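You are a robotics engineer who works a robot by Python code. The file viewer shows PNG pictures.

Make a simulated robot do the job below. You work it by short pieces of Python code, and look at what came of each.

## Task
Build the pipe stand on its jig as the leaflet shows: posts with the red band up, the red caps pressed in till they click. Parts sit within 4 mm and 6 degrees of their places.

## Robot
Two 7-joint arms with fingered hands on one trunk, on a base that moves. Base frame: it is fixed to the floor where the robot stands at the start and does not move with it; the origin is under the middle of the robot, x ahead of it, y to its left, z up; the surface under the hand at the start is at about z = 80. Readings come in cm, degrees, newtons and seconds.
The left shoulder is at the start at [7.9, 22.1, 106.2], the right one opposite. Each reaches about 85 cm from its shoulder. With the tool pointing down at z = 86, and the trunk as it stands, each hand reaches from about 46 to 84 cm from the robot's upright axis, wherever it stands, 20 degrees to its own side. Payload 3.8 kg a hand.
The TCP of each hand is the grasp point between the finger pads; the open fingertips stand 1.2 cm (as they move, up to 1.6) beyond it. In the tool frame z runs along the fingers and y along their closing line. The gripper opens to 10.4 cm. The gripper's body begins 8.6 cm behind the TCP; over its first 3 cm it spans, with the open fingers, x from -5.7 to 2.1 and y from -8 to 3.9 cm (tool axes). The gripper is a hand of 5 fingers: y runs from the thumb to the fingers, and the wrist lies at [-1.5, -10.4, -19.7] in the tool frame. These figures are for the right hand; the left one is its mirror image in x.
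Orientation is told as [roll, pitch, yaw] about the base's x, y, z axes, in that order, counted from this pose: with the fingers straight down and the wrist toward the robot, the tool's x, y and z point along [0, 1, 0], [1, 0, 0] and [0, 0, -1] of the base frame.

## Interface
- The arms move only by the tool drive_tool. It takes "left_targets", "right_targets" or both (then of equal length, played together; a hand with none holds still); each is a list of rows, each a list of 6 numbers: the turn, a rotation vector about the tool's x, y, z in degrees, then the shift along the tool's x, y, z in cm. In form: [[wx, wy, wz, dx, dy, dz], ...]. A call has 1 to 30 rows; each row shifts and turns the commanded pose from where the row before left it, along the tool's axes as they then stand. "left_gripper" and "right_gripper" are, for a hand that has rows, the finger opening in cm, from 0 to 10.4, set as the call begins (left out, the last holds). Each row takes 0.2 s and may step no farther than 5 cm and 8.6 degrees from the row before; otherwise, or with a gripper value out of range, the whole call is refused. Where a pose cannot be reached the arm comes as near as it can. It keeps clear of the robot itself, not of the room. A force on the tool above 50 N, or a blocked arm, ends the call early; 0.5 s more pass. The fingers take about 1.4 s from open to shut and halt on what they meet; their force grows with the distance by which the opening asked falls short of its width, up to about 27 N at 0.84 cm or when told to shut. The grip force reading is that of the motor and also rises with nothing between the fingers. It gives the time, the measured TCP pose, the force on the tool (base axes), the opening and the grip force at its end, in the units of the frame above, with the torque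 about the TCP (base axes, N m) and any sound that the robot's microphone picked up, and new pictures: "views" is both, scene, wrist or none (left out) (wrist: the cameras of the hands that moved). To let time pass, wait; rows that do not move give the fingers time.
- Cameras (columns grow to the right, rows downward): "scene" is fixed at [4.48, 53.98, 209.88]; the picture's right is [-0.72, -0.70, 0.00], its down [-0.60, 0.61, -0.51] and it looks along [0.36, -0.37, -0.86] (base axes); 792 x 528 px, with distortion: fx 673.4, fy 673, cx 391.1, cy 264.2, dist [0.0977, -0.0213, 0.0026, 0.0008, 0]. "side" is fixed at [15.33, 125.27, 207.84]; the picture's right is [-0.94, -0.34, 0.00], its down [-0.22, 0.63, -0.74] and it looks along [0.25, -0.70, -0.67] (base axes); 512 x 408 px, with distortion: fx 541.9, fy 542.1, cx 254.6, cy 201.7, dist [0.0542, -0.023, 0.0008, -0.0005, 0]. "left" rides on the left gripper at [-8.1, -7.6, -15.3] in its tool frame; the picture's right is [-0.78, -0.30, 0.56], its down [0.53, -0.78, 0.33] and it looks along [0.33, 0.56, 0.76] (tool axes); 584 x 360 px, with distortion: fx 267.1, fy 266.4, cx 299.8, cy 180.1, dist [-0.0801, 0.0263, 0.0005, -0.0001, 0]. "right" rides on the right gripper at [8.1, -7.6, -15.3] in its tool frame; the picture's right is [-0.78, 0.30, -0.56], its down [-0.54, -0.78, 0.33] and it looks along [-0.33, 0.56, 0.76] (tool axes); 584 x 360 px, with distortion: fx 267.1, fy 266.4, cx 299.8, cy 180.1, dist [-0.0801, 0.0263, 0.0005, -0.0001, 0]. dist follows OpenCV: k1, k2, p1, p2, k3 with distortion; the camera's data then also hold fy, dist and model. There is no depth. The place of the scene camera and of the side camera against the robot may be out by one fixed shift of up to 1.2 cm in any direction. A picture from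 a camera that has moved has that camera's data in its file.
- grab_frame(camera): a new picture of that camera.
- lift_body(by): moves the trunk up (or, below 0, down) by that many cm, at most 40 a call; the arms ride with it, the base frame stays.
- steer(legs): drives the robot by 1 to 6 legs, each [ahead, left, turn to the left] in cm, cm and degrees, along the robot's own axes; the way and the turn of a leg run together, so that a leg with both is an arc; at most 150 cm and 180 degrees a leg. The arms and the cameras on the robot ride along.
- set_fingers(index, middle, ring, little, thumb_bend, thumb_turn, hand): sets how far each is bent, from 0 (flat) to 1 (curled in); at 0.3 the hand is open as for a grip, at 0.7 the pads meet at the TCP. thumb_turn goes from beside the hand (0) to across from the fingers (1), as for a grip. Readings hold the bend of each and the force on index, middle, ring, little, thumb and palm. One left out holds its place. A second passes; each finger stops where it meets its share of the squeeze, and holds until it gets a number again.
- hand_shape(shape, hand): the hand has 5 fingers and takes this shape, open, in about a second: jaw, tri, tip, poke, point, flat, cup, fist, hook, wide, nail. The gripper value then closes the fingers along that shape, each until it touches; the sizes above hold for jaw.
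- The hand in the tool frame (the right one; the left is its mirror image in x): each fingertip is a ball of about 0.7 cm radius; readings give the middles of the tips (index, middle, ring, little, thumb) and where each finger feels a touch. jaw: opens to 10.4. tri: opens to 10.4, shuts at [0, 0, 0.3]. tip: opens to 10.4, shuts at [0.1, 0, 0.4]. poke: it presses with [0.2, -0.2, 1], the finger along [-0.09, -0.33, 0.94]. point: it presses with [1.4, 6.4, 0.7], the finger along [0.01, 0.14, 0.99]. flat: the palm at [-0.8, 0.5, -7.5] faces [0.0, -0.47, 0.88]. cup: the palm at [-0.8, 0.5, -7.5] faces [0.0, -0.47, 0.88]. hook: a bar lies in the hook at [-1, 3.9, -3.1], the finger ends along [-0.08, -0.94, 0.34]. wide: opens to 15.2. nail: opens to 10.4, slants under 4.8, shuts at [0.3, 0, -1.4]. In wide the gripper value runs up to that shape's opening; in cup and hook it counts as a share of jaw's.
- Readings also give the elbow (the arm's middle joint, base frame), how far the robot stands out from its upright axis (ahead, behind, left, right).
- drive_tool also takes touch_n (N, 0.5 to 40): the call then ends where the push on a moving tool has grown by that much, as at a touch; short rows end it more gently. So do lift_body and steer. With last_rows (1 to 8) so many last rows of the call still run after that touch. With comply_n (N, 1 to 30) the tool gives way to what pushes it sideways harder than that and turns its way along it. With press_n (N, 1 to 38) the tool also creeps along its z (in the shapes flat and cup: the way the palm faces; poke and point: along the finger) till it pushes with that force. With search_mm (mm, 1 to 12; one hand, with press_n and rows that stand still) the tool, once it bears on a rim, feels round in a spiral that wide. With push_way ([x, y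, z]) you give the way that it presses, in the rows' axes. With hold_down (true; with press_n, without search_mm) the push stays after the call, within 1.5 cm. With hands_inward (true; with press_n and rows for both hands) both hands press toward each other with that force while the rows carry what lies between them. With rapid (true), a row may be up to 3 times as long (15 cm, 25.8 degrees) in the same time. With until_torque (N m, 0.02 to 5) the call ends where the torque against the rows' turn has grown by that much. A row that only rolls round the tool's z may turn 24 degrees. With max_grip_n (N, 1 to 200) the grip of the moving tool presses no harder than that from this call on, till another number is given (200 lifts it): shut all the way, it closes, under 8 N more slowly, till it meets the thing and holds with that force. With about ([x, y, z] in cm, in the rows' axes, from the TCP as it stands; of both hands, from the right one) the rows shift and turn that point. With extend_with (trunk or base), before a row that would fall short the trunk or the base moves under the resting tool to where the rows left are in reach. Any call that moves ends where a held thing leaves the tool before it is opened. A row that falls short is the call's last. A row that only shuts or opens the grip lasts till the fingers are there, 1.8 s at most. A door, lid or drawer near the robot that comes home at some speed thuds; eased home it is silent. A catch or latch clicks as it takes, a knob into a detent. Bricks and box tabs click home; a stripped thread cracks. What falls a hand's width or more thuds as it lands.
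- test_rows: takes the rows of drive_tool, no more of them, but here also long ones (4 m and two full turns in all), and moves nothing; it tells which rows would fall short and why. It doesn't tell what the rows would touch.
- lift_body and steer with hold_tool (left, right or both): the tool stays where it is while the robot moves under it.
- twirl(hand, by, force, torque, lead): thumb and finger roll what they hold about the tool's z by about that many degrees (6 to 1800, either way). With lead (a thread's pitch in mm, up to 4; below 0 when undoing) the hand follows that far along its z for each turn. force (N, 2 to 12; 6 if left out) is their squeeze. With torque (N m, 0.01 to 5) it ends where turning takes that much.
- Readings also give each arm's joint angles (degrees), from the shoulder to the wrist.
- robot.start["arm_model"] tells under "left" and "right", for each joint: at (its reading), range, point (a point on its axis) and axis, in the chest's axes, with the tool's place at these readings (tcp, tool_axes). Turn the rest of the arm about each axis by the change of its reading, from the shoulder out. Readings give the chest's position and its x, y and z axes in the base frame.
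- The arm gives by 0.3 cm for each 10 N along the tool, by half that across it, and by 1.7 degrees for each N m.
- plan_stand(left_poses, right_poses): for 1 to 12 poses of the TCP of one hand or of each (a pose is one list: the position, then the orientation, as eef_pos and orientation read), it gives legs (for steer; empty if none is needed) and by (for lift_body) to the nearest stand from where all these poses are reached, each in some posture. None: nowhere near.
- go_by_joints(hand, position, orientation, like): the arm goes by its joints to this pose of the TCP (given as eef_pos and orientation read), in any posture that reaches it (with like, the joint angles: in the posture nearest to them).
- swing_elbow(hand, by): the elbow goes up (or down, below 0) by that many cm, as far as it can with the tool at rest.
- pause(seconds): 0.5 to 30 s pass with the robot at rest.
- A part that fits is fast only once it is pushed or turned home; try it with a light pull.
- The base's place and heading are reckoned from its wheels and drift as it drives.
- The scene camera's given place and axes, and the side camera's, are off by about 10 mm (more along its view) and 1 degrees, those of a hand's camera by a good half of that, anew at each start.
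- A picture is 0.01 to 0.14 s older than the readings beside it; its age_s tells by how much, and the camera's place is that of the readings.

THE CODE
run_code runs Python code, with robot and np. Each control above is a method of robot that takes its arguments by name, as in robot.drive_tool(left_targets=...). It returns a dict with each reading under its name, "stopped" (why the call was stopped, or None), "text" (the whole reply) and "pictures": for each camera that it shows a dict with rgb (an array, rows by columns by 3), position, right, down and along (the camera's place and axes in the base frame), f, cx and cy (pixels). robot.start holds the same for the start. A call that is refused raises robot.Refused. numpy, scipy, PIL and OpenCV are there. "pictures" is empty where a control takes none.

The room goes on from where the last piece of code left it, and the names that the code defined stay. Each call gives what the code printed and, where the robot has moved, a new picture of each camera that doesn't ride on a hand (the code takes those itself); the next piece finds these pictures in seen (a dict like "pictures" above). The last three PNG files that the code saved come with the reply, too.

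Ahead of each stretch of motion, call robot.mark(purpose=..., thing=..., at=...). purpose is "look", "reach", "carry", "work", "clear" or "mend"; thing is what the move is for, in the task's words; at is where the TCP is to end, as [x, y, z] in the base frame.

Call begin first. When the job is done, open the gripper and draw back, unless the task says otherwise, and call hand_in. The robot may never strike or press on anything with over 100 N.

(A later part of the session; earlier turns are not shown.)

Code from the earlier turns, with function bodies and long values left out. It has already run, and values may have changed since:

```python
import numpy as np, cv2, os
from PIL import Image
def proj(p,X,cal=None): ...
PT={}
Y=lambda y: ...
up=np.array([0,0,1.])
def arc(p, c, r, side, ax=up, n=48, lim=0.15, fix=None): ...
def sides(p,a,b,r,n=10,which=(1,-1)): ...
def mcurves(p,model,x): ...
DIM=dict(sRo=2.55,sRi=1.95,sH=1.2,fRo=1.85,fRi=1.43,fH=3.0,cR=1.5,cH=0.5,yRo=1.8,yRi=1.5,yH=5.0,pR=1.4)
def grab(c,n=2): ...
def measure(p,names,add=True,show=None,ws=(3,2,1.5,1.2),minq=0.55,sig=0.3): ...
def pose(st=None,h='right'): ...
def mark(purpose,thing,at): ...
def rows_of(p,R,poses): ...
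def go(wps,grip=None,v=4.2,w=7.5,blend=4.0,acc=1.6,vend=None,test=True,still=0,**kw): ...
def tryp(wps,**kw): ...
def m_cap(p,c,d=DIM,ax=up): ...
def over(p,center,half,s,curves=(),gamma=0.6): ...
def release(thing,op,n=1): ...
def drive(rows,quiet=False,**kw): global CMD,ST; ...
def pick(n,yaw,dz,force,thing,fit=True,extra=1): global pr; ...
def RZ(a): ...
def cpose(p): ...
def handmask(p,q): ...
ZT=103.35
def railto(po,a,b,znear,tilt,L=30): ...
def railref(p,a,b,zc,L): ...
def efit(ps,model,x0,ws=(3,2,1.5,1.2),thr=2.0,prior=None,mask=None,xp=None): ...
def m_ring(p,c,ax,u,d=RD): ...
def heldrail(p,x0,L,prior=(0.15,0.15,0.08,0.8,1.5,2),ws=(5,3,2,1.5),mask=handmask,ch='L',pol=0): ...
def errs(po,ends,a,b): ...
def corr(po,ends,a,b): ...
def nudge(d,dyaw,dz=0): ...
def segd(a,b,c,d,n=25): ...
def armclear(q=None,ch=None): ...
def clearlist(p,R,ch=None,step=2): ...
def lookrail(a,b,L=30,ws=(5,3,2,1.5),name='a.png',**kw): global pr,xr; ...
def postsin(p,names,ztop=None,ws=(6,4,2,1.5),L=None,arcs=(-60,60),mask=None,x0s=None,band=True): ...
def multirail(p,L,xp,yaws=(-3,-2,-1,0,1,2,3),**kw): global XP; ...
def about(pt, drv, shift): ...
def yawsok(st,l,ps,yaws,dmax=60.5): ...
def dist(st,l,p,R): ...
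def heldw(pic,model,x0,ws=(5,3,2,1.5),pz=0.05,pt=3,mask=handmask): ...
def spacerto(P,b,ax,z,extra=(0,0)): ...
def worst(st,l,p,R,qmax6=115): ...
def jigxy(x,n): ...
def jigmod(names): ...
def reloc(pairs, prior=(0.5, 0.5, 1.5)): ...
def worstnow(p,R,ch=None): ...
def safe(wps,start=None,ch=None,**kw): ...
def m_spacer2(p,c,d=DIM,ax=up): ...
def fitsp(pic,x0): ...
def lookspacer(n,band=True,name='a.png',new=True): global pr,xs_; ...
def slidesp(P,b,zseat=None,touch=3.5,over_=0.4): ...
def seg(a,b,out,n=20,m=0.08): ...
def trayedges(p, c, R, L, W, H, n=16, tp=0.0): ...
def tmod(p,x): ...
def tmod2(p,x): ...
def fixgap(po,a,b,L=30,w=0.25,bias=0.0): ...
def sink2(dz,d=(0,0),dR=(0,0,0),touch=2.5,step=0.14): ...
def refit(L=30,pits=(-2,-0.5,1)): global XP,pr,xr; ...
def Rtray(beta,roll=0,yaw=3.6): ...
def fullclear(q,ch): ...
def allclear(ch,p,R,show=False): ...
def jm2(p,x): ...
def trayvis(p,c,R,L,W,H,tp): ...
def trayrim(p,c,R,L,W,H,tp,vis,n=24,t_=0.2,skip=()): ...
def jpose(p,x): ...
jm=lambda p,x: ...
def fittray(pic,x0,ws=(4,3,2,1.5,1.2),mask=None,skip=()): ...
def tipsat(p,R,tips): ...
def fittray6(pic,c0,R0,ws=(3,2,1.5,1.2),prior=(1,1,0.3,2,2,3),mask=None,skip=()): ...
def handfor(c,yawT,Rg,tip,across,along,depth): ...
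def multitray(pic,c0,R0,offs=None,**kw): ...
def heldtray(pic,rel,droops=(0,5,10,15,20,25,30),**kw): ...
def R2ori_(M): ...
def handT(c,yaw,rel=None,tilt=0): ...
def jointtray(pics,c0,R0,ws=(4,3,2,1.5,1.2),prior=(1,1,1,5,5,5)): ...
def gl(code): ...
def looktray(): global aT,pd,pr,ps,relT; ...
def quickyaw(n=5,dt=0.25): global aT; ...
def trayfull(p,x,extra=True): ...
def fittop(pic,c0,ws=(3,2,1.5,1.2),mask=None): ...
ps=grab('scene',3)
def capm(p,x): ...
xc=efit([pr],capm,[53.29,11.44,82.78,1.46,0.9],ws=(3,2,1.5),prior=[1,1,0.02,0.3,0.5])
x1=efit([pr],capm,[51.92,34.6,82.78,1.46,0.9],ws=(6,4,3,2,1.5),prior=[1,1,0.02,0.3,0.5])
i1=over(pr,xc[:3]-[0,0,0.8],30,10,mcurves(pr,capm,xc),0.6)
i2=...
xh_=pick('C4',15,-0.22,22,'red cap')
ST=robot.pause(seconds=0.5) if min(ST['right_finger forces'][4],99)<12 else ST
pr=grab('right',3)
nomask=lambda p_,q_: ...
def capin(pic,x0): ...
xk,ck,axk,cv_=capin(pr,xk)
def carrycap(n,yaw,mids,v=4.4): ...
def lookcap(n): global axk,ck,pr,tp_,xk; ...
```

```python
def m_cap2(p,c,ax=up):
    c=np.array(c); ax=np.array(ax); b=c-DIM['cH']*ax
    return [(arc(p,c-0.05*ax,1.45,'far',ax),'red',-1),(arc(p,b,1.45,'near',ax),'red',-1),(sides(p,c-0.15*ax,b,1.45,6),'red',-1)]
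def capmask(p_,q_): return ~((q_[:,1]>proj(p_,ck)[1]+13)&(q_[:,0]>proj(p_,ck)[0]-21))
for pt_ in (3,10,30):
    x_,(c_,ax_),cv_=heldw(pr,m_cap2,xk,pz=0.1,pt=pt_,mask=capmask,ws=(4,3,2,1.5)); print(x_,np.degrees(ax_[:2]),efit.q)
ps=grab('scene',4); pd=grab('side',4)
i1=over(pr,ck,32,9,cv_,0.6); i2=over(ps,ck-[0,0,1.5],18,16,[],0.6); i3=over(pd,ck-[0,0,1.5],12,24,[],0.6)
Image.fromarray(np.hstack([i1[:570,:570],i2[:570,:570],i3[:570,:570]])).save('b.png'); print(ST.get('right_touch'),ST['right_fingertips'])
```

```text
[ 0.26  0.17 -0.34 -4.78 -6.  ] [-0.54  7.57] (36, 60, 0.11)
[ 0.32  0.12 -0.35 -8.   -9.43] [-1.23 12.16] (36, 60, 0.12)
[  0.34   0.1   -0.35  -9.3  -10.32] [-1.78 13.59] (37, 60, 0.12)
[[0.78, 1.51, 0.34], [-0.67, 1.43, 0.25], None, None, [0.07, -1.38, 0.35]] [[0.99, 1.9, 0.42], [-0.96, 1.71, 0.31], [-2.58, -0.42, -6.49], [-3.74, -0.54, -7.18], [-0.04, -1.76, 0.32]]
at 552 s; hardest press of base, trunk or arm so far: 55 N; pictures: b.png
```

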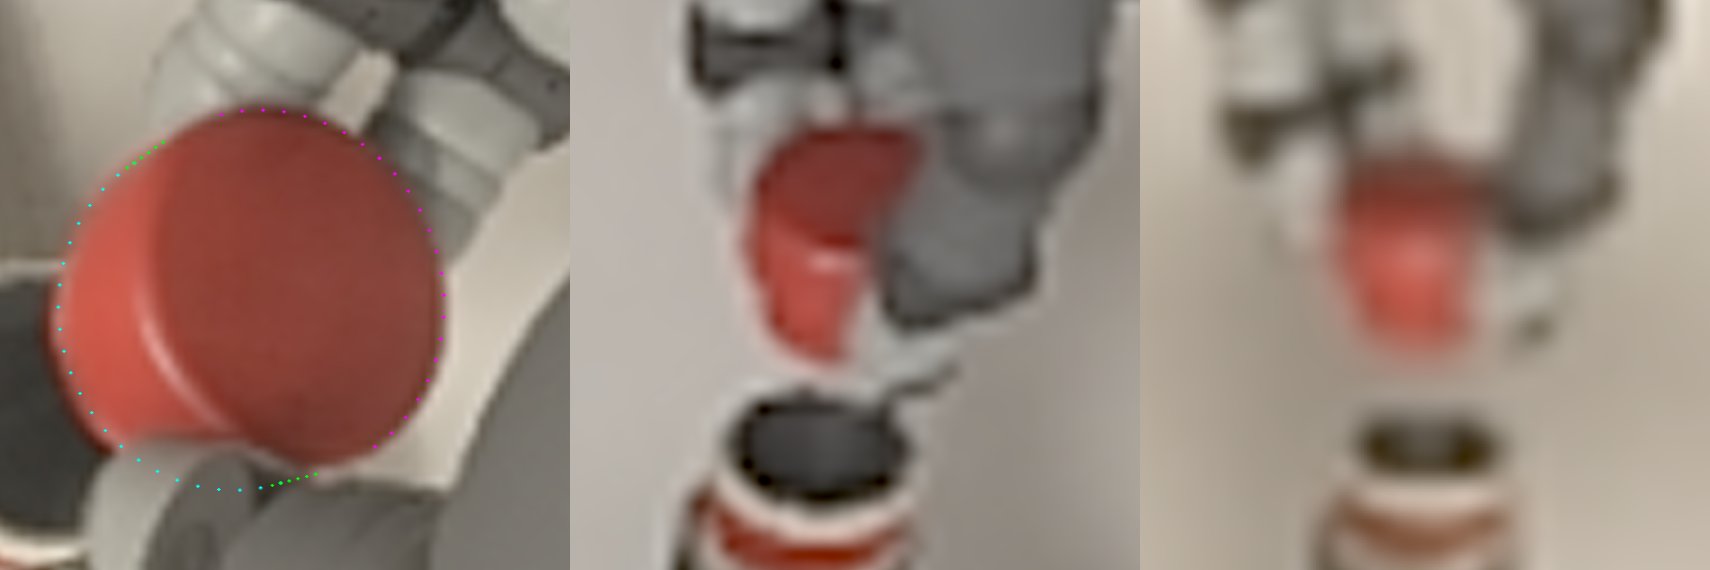

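```python
tc_,Rc_=cpose(pr)
stem=tc_+Rc_@np.array([0.17,0.12,1.9]); err=np.r_[tp_[:2]-stem[:2],0]; print(stem,err)
p,R=pose()
dz=ZT+1.12-0.2-p[2]
mark('work','red cap',p+err+[0,0,dz])
poses=[(p+err*0.6+[0,0,-0.6],R),(p+err+[0,0,-1.3],R),(p+err+[0,0,-1.8],R)]+[(p+err+[0,0,-1.8-0.3*k],R) for k in range(1,6)]
drive(rows_of(p,R,poses),touch_n=4)
print('cap top z',pose()[0][2]+0.2)
pr=grab('right',3); pd=grab('side',4); ps=grab('scene',4)
p,R=pose()
i1=over(pr,p-[0,0,1],40,7.2,[],0.6); i2=over(ps,p-[0,0,1],18,16,[],0.6); i3=over(pd,p-[0,0,1],12,24,[],0.6)
Image.fromarray(np.hstack([i1[:570,:570],i2[:570,:570],i3[:570,:570]])).save('b.png')
```

```text
[ 65.35 -50.61 105.44] [-0.08 -0.14  0.  ]
t 554.2 p [ 65.05 -50.82 104.15] ori [  0.     0.   -34.64] F [-0.3, 0.4, -0.1] T [0.02, 0.0, 0.01] w 2.02 g 21.9 ff [11.6, 9.2, 0.1, 0.0, 20.0, 0.1] el [25.54, -31.92, 122.62] q [-43.9, 45.7, 82.6, 58.7, 41.1, -59.5, 13.7] |  ['hardest press of base, trunk or arm so far: 55 N', 'stops so far: 2']
   meas-cmd [-0.02 -0.16 -0.06  0.07  0.12  0.29]
cap top z 104.35000000000001
at 554 s; hardest press of base, trunk or arm so far: 55 N; pictures: scene, side, b.png
```

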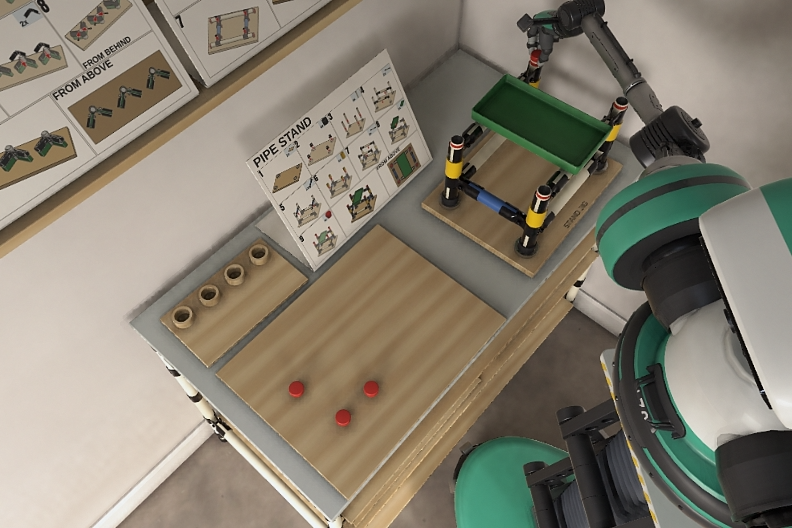

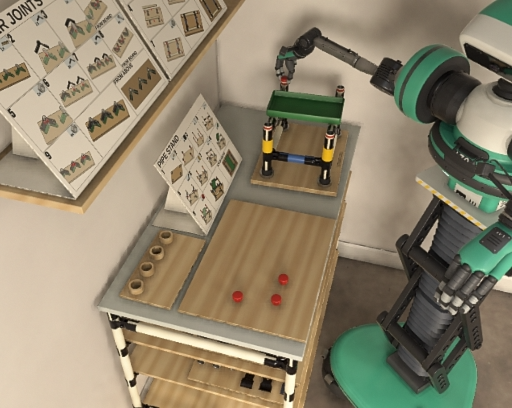

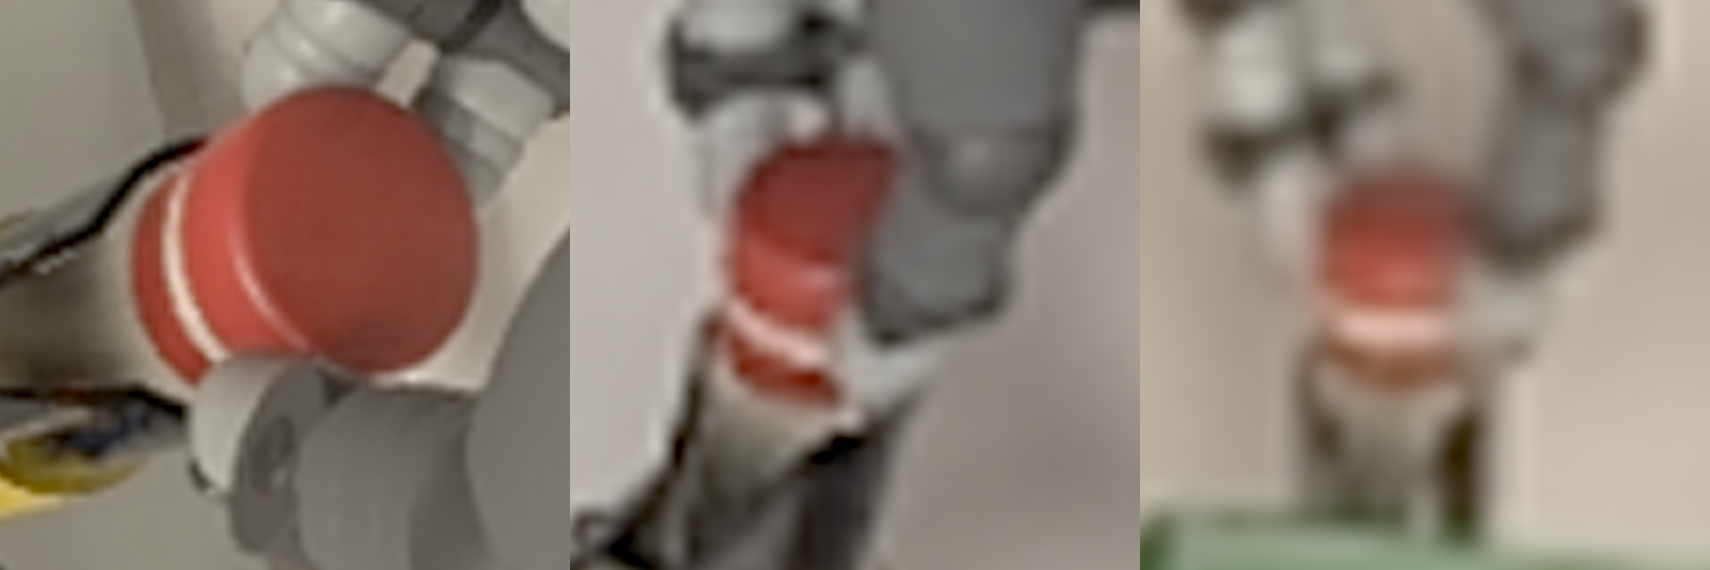

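```python
p,R=pose(); mark('work','red cap',p+[0,0,-0.2])
drive([[0]*6]*6,press_n=22)
print(ST.get('right_touch'),ST['right_fingertips'])
def capviews():
    global pr,pd,ps
    pr=grab('right',3); pd=grab('side',4); ps=grab('scene',4); p,R=pose()
    i1=over(pr,p-[0,0,1],40,7.2,[],0.6); i2=over(ps,p-[0,0,1],18,16,[],0.6); i3=over(pd,p-[0,0,1],12,24,[],0.6)
    Image.fromarray(np.hstack([i1[:570,:570],i2[:570,:570],i3[:570,:570]])).save('b.png')
capviews()
```

```text
t 555.7 p [ 65.17 -50.58 103.84] ori [  0.2   -0.8  -34.54] F [-1.1, -1.2, 21.1] T [-0.01, -0.03, -0.03] w 2.17 g 22.2 ff [13.1, 13.7, 0.0, 0.0, 24.6, 0.0] el [25.61, -31.8, 122.52] q [-43.0, 45.7, 81.8, 57.7, 40.9, -57.9, 13.4] |  ['heard: snap', 'hardest press of base, trunk or arm so far: 55 N', 'stops so far: 2']
[[0.7, 1.48, 0.28], [-0.77, 1.37, 0.31], None, None, [0.06, -1.28, 0.33]] [[0.87, 1.74, 0.46], [-0.96, 1.71, 0.31], [-2.58, -0.42, -6.49], [-3.74, -0.54, -7.18], [-0.04, -1.76, 0.32]]
at 556 s; hardest press of base, trunk or arm so far: 55 N; pictures: scene, side, b.png
```

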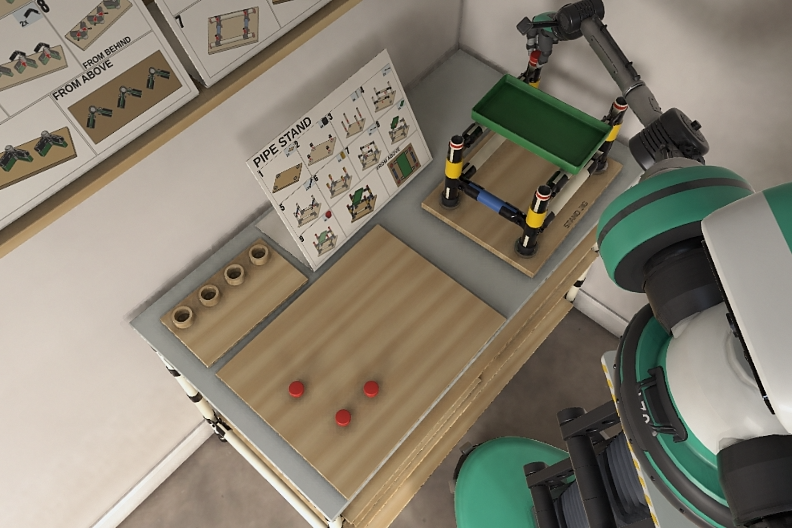

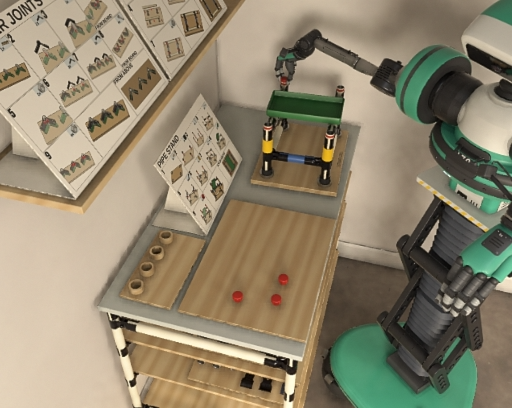

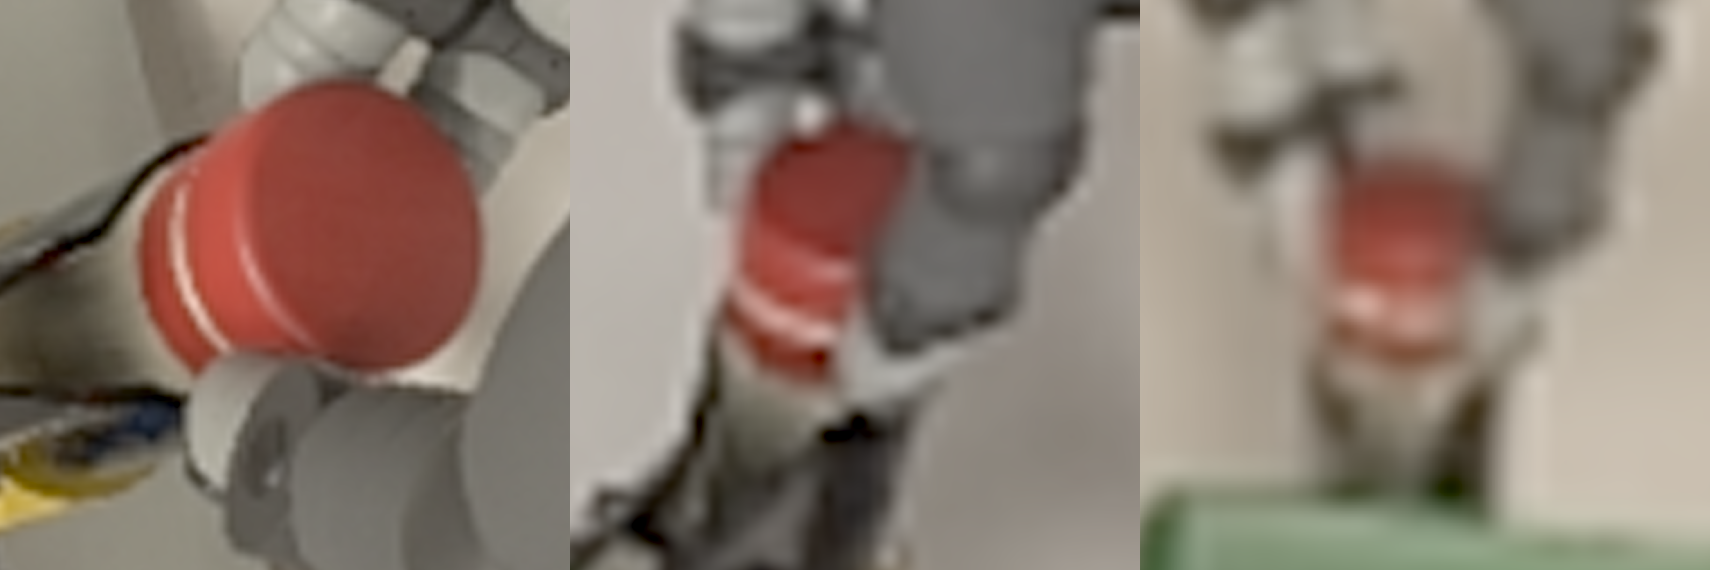

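```python
p,R=pose(); mark('work','red cap',p+[0,0,0.3])
drive(rows_of(p,R,[(p+[0,0,0.2],R)])+[[0]*6]*2); print(ST.get('right_mean force'))
capviews()
```

```text
t 556.5 p [ 65.29 -50.57 103.32] ori [  0.2   -0.9  -34.84] F [0.4, -0.9, 8.6] T [-0.08, -0.16, -0.02] w 1.89 g 21.9 ff [10.1, 8.7, 0.1, 0.1, 17.4, 0.1] el [25.4, -31.8, 122.37] q [-42.7, 45.2, 81.4, 58.1, 40.4, -57.6, 14.1] |  ['hardest press of base, trunk or arm so far: 55 N', 'stops so far: 2']
   meas-cmd [ 0.12  0.01 -0.72 -0.06 -0.08 -0.3 ]
[-0.46, -0.8, 9.21]
at 557 s; hardest press of base, trunk or arm so far: 55 N; pictures: scene, side, b.png
```

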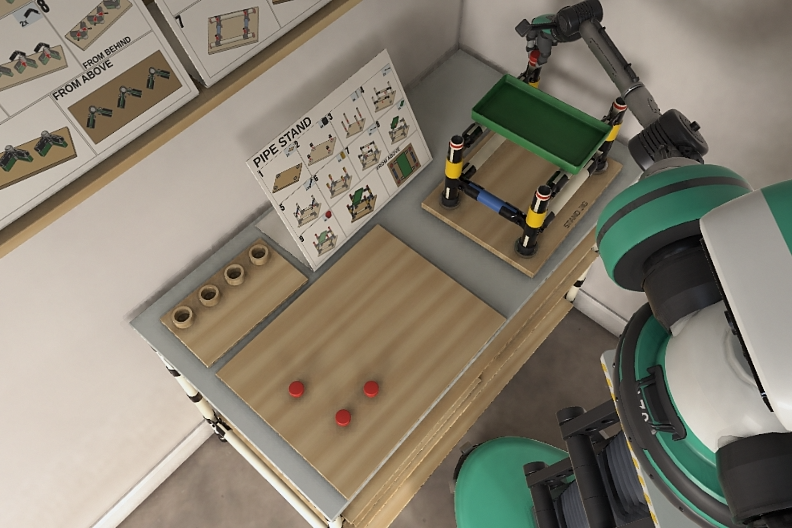

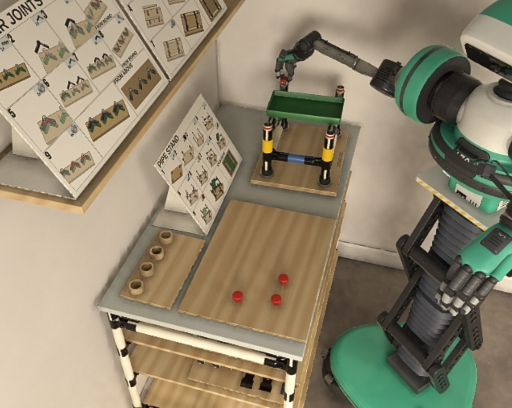

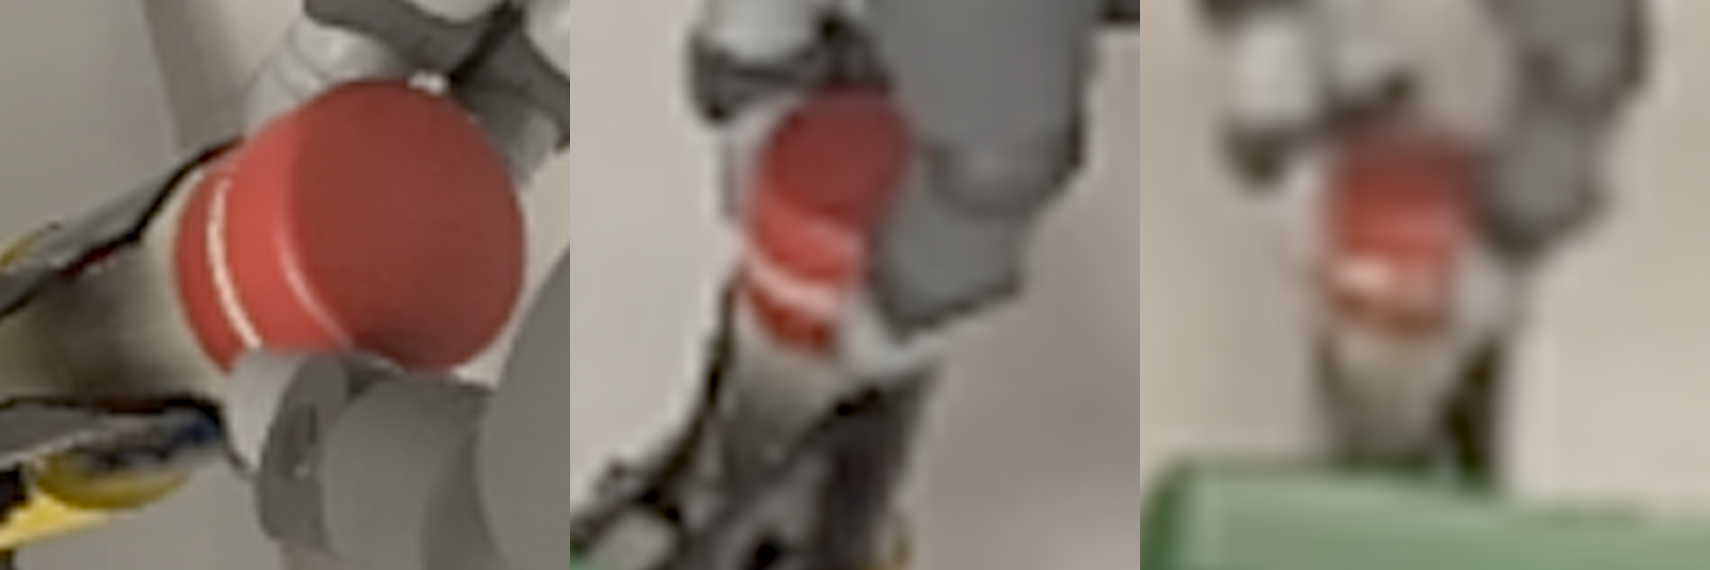

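```python
p,R=pose(); mark('clear','red cap',p+[0,0,6])
drive(rows_of(p,R,[(p+[0,0,0.3],R),(p+[0,0,0.45],R)]),right_gripper=4.6)
def tocap(n,yaw,mids,v=4.4):
    p,R=pose()
    wps=[(p+[0,0,5.5],None)]+mids+[(PT[n]+[0,-0.25,4],Y(yaw))]
    s_=safe(wps,v=v,w=7.5,acc=1.2,blend=3.5); assert s_>2
    return wps
wps=tocap('C1',30,[(np.array([62,-30,109.5]),Y(-15)),(np.array([57,-8,108.]),Y(5)),(PT['C1']+[0.5,-3,10],Y(28))],v=4.6)
print(tryp(wps,v=4.6,w=7.5,acc=1.2,blend=3.5))
```

```text
t 557.4 p [ 65.13 -50.87 103.17] ori [  0.1   -0.1  -34.94] F [1.2, 0.4, -0.8] T [-0.01, 0.0, 0.0] w 2.59 g 0.0 ff [0.0, 0.0, 0.1, 0.1, 0.0, 0.0] el [25.39, -31.62, 122.18] q [-42.8, 45.2, 81.5, 58.2, 40.5, -58.2, 14.0] |  ['hardest press of base, trunk or arm so far: 55 N', 'stops so far: 2']
   meas-cmd [-0.05 -0.28 -1.32  0.34  0.62 -0.4 ]
worst elbow clearance [7, 8, 7, 6, 6, 7, 7, 8, 9, 9, 10, 11, 11, 11, 10, 8, 7, 6, 6, 7, 9, 11, 13, 14, 15]
25 every row is in reach
every row is in reach
right fingertips at the last pose, as now bent (base frame): [[55.5, 35.2, 86.4], [56.3, 33.6, 86.5], [53.9, 30.5, 92.9], [54.3, 29.5, 93.5], [51.0, 31.7, 86.6]]
at 558 s; hardest press of base, trunk or arm so far: 55 N; pictures: scene, side
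```

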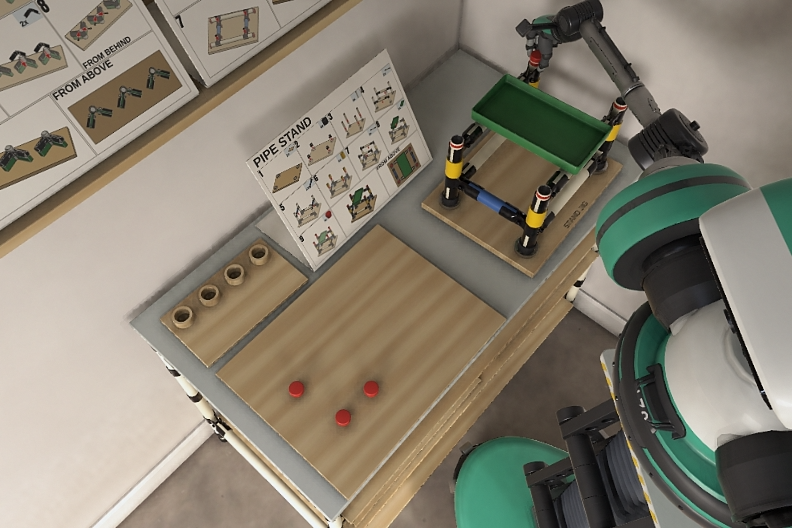

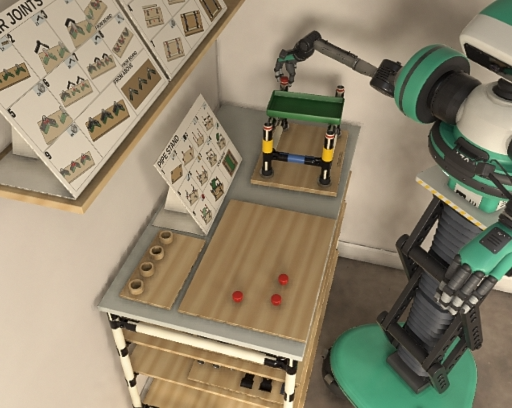

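```python
CMD=None
p,R=pose(); wps[0]=(p+[0,0,6.5],None)
mark('reach','red cap',PT['C1']+[0,0,-0.2])
go(wps,v=4.6,w=7.5,acc=1.2,blend=3.5)
pr=grab('right',3); ps=grab('scene',4); pd=grab('side',4)
mC=measure(pr,['C1'],add=False,minq=0.35,ws=(6,4,3,2,1.5))
i1=over(pr,mC['C1']-[0,0,0.8],30,9.6,mcurves(pr,lambda q,x:m_cap(q,x),mC['C1']),0.6)
T_=np.r_[PT['SFR'][:2],103.5]
i2=over(ps,T_,18,16,[],0.6); i3=over(pd,T_,12,24,[],0.6)
Image.fromarray(np.hstack([i1[:570,:570],i2[:570,:570],i3[:570,:570]])).save('b.png')
```

```text
t 563.1 p [51.71 34.82 86.91] ori [ 0.2  -0.2  30.06] F [0.4, 0.0, 0.1] T [0.0, -0.03, 0.03] w 4.59 g 0.0 ff [0.0, 0.0, 0.0, 0.0, 0.1, 0.0] el [31.52, -2.63, 111.95] q [24.4, 21.1, -28.4, 71.1, 1.9, -58.4, 49.3] |  ['hardest press of base, trunk or arm so far: 55 N', 'stops so far: 2']
   meas-cmd [-0.2   0.23  0.13  0.27 -0.08  0.06]
  right C1 [52.1  34.63] d [ 0.18 -0.22] (47, 48, 0.1)
at 563 s; hardest press of base, trunk or arm so far: 55 N; pictures: scene, side, b.png
```

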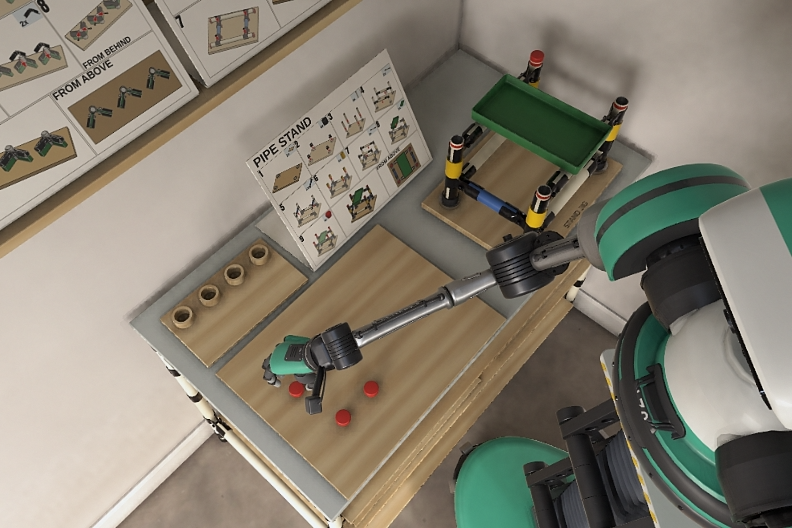

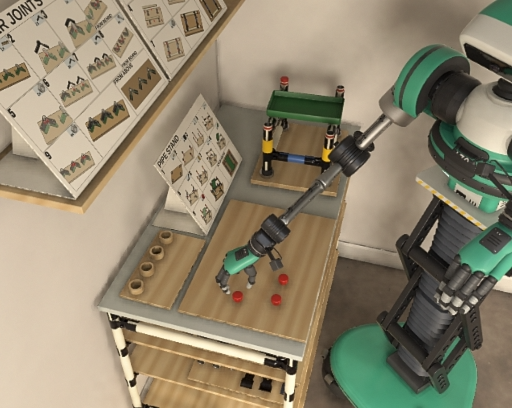

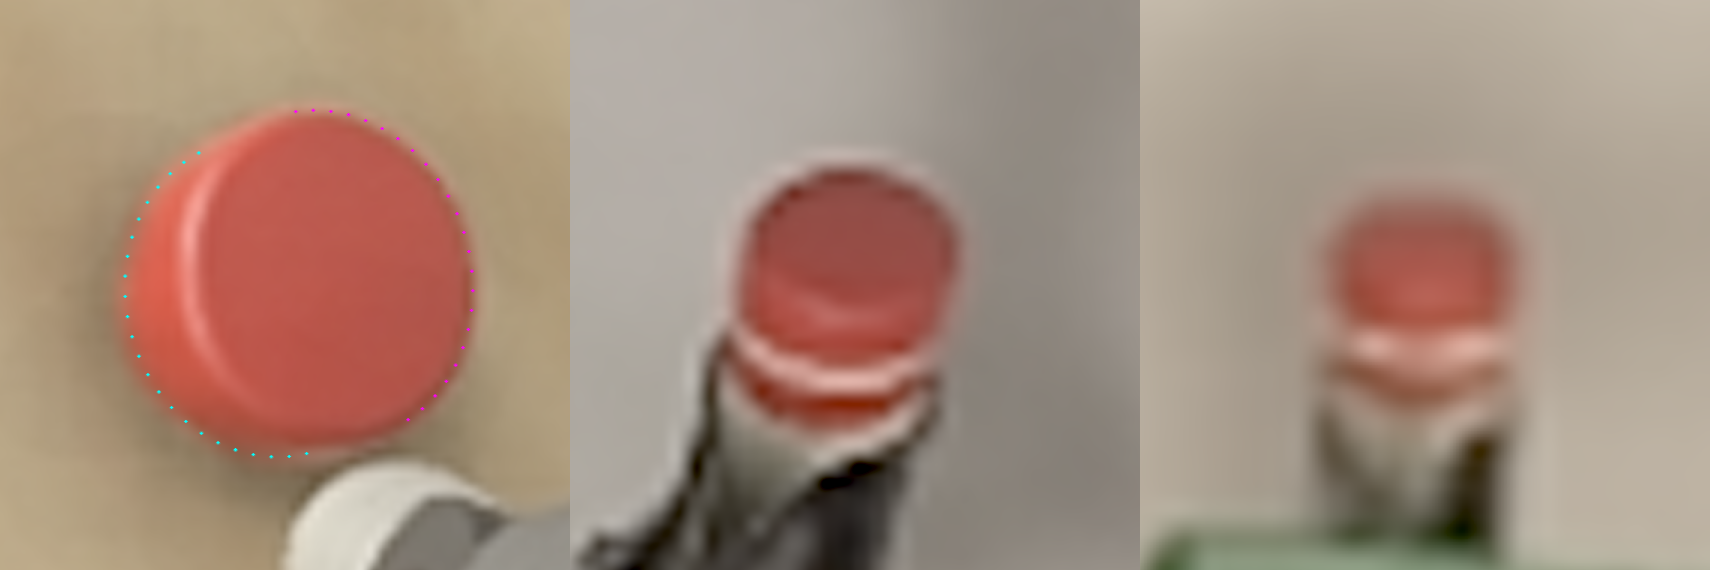

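```python
xh_=pick('C1',30,-0.2,26,'red cap'); print(xh_)
xk=np.r_[0.12,0.17,xh_[2],0,0]
carrycap('SFL',-12,[(np.array([55,20,98.]),Y(20)),(np.array([60,-6,108.]),Y(-2)),(np.array([61.7,-17,108.7]),Y(-10))])
print(ST.get('right_touch'))
lookcap('SFL')
```

```text
right C1 [52.1  34.63] d [ 0.18 -0.22] (47, 48, 0.1) 
t 564.4 p [52.26 34.43 82.54] ori [ 0.1   0.5  30.16] F [-0.9, -0.7, -0.8] T [-0.03, 0.02, 0.02] w 4.59 g 0.2 ff [0.0, 0.1, 0.0, 0.0, 0.0, 0.0] el [30.78, -1.19, 111.92] q [26.2, 18.2, -29.1, 60.1, 0.3, -50.7, 49.7] |  ['hardest press of base, trunk or arm so far: 55 N', 'stops so far: 2']
   meas-cmd [-0.05  0.04  0.09  0.12  0.41  0.23]
t 566.3 p [52.26 34.45 82.51] ori [ 0.1   0.4  30.16] F [-0.3, -0.9, -0.5] T [0.01, 0.05, -0.01] w 2.02 g 21.1 ff [9.5, 9.2, 0.0, 0.0, 18.7, 0.0] el [30.78, -1.19, 111.92] q [26.2, 18.2, -29.1, 60.0, 0.2, -50.6, 49.8] |  ['hardest press of base, trunk or arm so far: 55 N', 'stops so far: 2']
   meas-cmd [-0.05  0.06  0.06  0.17  0.32  0.23]
[[0.91, 1.73, 0.35], [-0.88, 1.58, 0.41], [-2.5, -0.6, -6.08], [-3.65, -0.68, -6.58], [0.04, -1.99, 0.22]]
[ 0.23 -0.04 -0.27]
worst elbow clearance [16, 15, 13, 10, 8, 7, 6, 6, 7, 7, 8, 9, 10, 10, 9, 9, 9, 8]
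t 570.4 p [ 61.4  -20.9  107.76] ori [ -0.2   -0.4  -12.24] F [-0.5, -0.1, -0.6] T [-0.01, 0.01, 0.02] w 1.78 g 26.0 ff [13.7, 15.1, 0.0, 0.0, 24.8, 0.1] el [20.13, -30.51, 117.8] q [-42.2, 32.3, 65.5, 115.2, 34.6, -78.7, 33.5] |  ['hardest press of base, trunk or arm so far: 55 N', 'stops so far: 2']
   meas-cmd [-0.03  0.06  0.11 -0.12 -0.02 -0.01]
[[0.73, 1.38, 0.42], [-0.57, 1.22, 0.41], None, None, [0.11, -1.45, 0.31]]
 cap [ 0.19 -0.02 -0.31 -2.51 -1.85] [ 61.33 -20.6  108.  ] (32, 48, 0.11)
 post [ 61.94 -20.89 103.35] [ 0.   -0.04] (28, 60, 0.29)
 stem [ 61.41 -20.7  105.91] err [ 0.53 -0.19] axis [-2.32  2.65]
at 570 s; hardest press of base, trunk or arm so far: 55 N; pictures: scene, side, b.png
```

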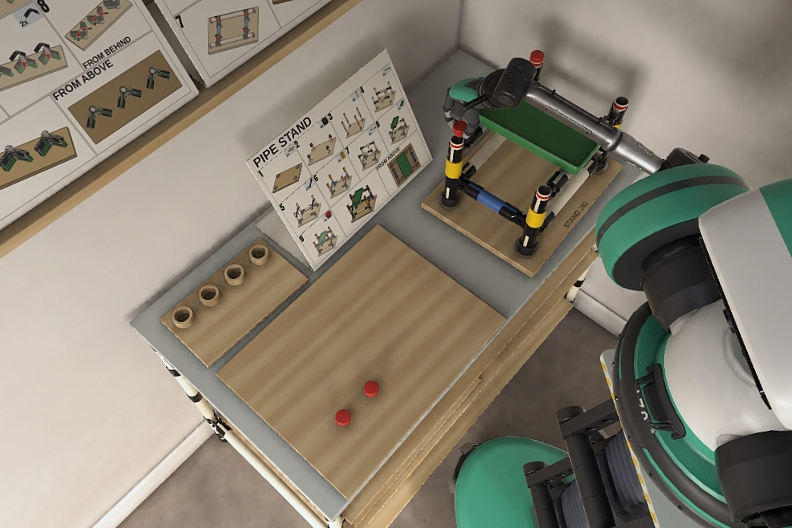

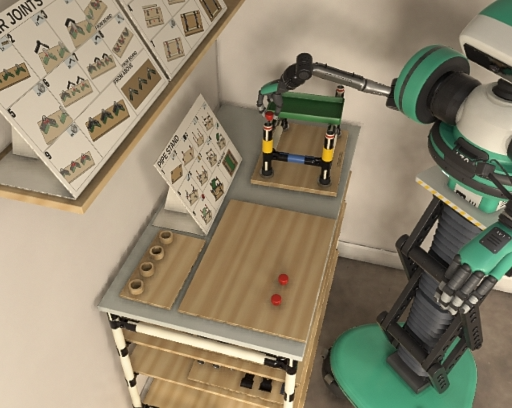

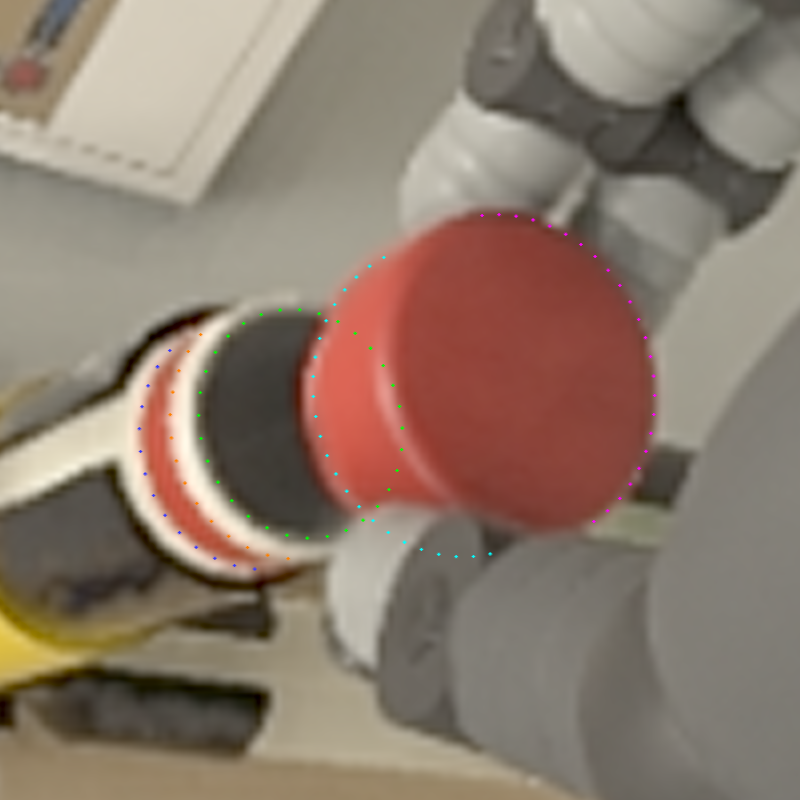

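```python
def insertcap(off,zin=104.15):
    tc_,Rc_=cpose(pr)
    stem=tc_+Rc_@np.array([off[0],off[1],1.9]); err=np.r_[tp_[:2]-stem[:2],0]; print('err',err)
    p,R=pose(); mark('work','red cap',np.r_[(p+err)[:2],103.9])
    zs=[p[2]-0.7,105.9,105.45]+list(np.linspace(105.1,zin,4))
    poses=[(np.r_[(p+err*(0.65 if i==0 else 1))[:2],z_],R) for i,z_ in enumerate(zs)]
    drive(rows_of(p,R,poses),touch_n=4)
    return not ST['stopped']
def presscap(f=18):
    p,R=pose()
    drive(rows_of(p,R,[(p+[0,0,-0.2*k],R) for k in range(1,7)]),touch_n=f)
if insertcap((0.17,-0.04),104.1): presscap()
print(ST.get('right_touch')); capviews()
```

```text
err [ 0.63 -0.26  0.  ]
t 572.7 p [ 62.04 -21.07 104.17] ori [ -0.2   -0.4  -12.24] F [0.0, 0.0, -0.4] T [-0.01, 0.0, 0.0] w 1.78 g 26.0 ff [13.7, 15.1, 0.1, 0.0, 25.0, 0.0] el [19.86, -29.82, 116.94] q [-41.0, 31.0, 61.2, 111.4, 31.8, -73.4, 33.3] |  ['hardest press of base, trunk or arm so far: 55 N', 'stops so far: 2']
   meas-cmd [-0.01  0.14  0.18 -0.12 -0.02 -0.01]
t 574.1 p [ 61.98 -21.01 103.9 ] ori [ -0.2   -0.9  -12.24] F [-0.4, -1.8, 17.1] T [0.03, 0.06, -0.02] w 1.73 g 26.3 ff [12.2, 13.0, 0.1, 0.0, 26.8, 0.0] el [19.57, -29.78, 116.71] q [-40.7, 30.7, 60.6, 111.0, 31.1, -72.5, 33.3] |  ['heard: snap', 'hardest press of base, trunk or arm so far: 55 N', 'stops so far: 2']
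   meas-cmd [-0.07  0.2   1.11 -0.24 -0.51 -0.01]
[[0.92, 1.24, 0.46], [-0.7, 1.23, 0.42], None, None, [0.09, -1.5, 0.31]]
at 574 s; hardest press of base, trunk or arm so far: 55 N; pictures: scene, side, b.png
```

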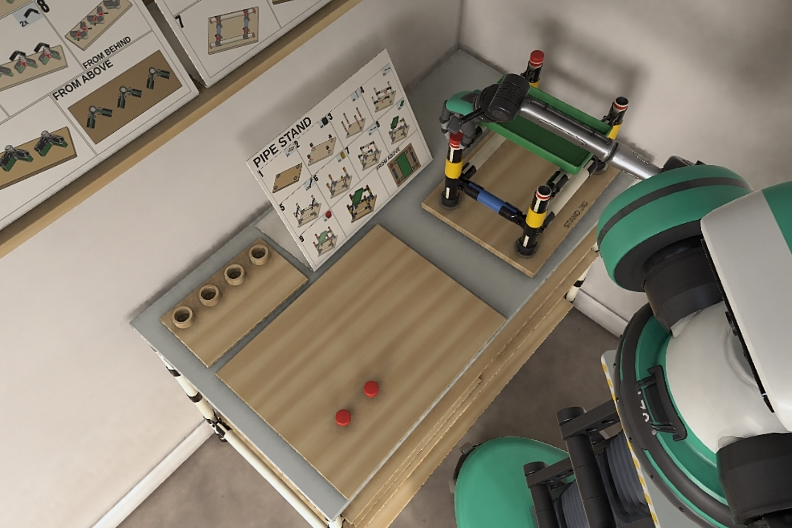

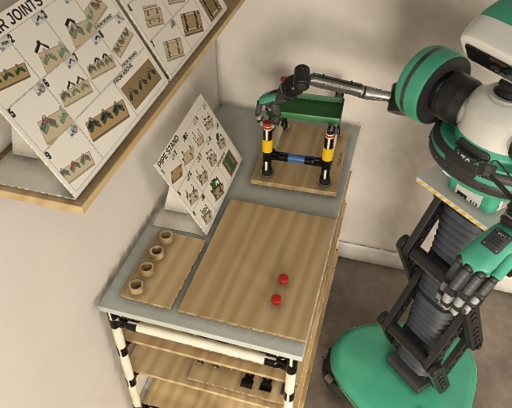

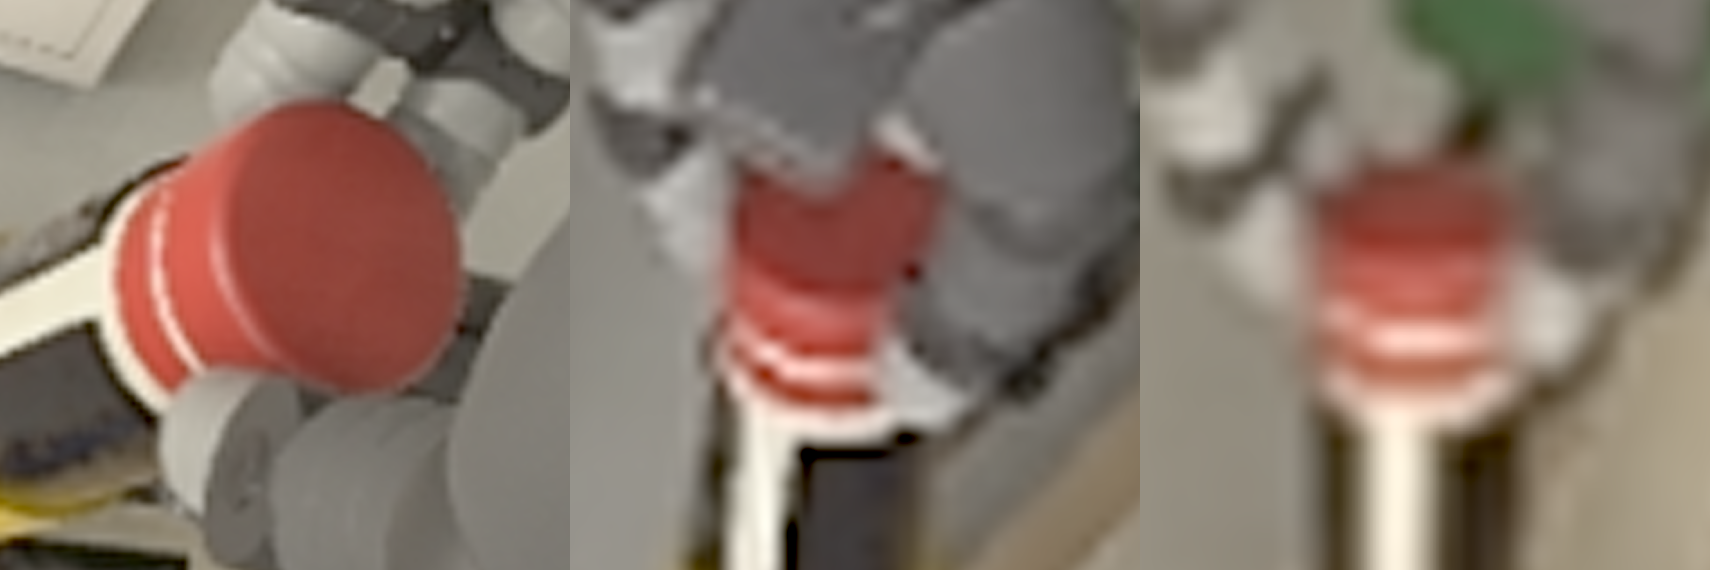

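```python
p,R=pose(); mark('work','red cap',p+[0,0,0.4])
drive(rows_of(p,R,[(p+[0,0,0.8],R),(p+[0,0,1.15],R),(p+[0,0,1.35],R)])+[[0]*6]*2); print(ST.get('right_mean force'))
capviews()
```

```text
t 575.6 p [ 62.13 -21.07 104.07] ori [ -0.4   -0.6  -12.34] F [0.6, 0.4, -1.8] T [-0.01, -0.08, -0.01] w 1.4 g 18.1 ff [9.1, 9.8, 0.0, 0.1, 16.7, 0.0] el [19.83, -30.04, 116.88] q [-40.7, 30.9, 61.2, 111.3, 31.6, -73.4, 33.0] |  ['hardest press of base, trunk or arm so far: 55 N', 'stops so far: 2']
   meas-cmd [ 0.07  0.13 -0.07 -0.36 -0.17 -0.11]
[-0.13, 0.49, -1.82]
at 576 s; hardest press of base, trunk or arm so far: 55 N; pictures: scene, side, b.png
```

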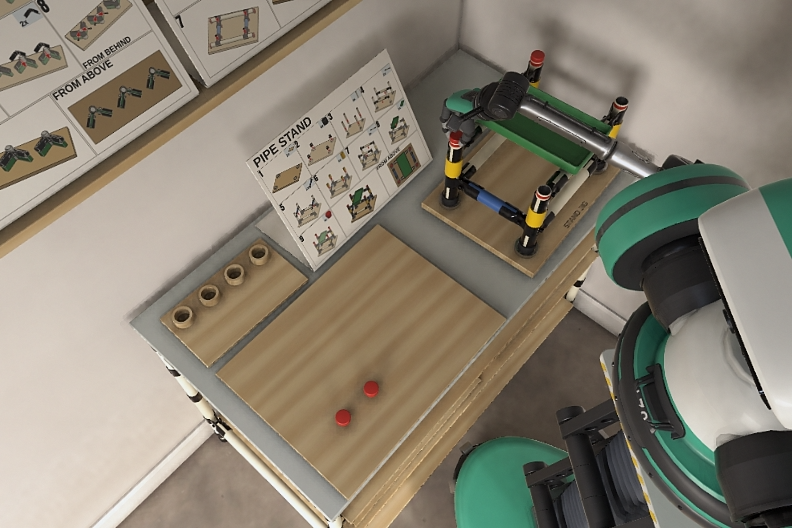

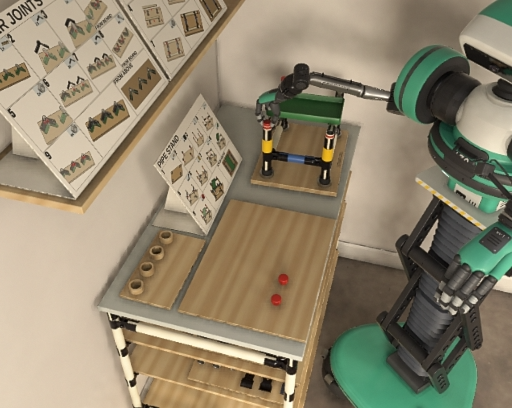

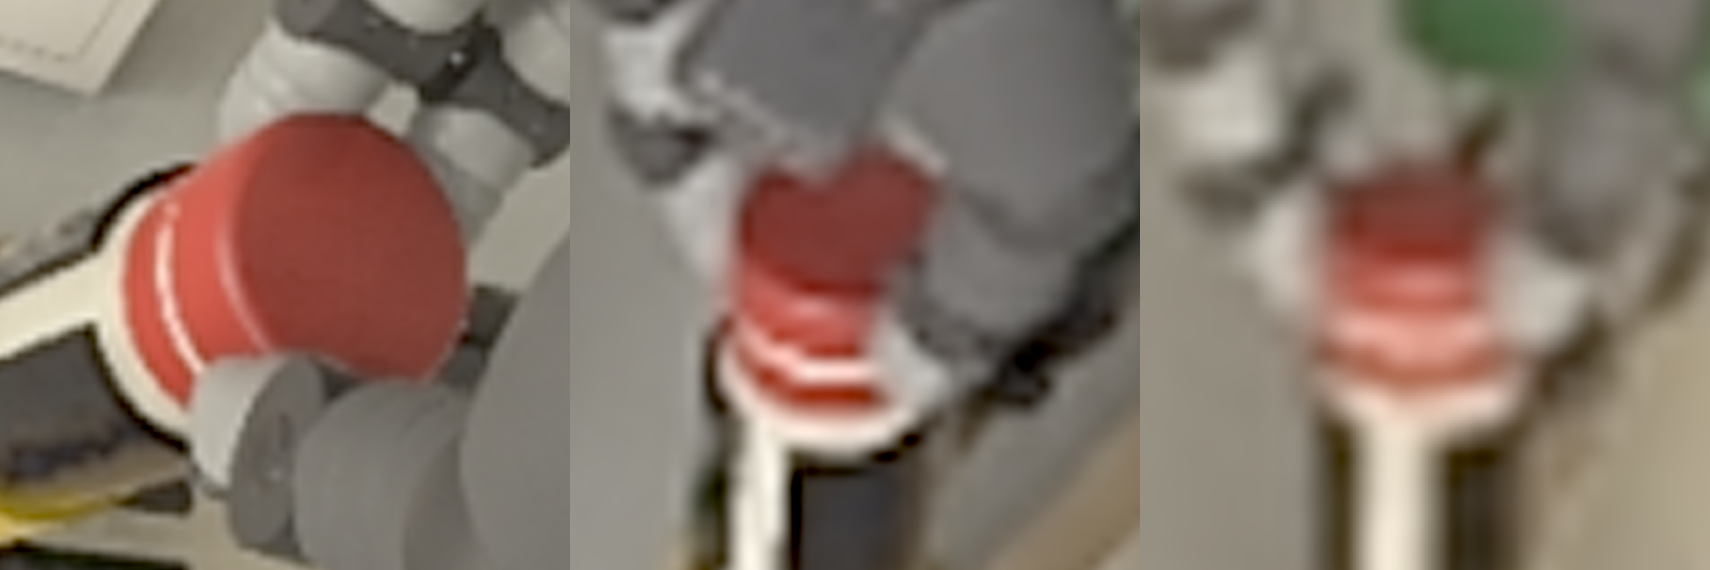

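```python
p,R=pose(); mark('work','red cap',p+[0,0,-0.2])
drive(rows_of(p,R,[(p+[0,0,-0.3],R),(p+[0,0,-0.55],R)]))
release('red cap',4.6,n=2)
p,R=pose()
wps=[(p+[0,0,6],None),(np.array([57,-5,107.]),Y(10)),(PT['C3']+[3,-4,11],Y(40)),(PT['C3']+[0.1,-0.1,4],Y(45))]
print(safe(wps,v=4.4,w=7.5,acc=1.2,blend=3.5)); print(tryp(wps,v=4.4,w=7.5,acc=1.2,blend=3.5))
```

```text
t 576.5 p [ 62.14 -20.99 104.1 ] ori [ -0.1   -0.6  -12.24] F [-0.8, -0.7, 5.7] T [-0.06, -0.07, 0.01] w 1.33 g 26.0 ff [11.3, 13.0, 0.0, 0.0, 21.3, 0.1] el [19.39, -29.84, 117.36] q [-40.5, 30.8, 61.0, 111.0, 31.5, -72.9, 33.0] |  ['hardest press of base, trunk or arm so far: 55 N', 'stops so far: 2']
   meas-cmd [ 0.08  0.21  0.51 -0.07 -0.24 -0.01]
worst elbow clearance [8, 8, 9, 9, 10, 11, 11, 11, 11, 11, 11, 9, 8, 6, 6, 6, 6, 6]
5.684978629954401
18 every row is in reach
every row is in reach
right fingertips at the last pose, as now bent (base frame): [[43.9, 25.7, 86.2], [45.1, 24.4, 86.2], [43.5, 20.7, 92.2], [44.2, 19.8, 92.8], [40.0, 20.9, 86.4]]
at 579 s; hardest press of base, trunk or arm so far: 55 N; pictures: scene, side
```

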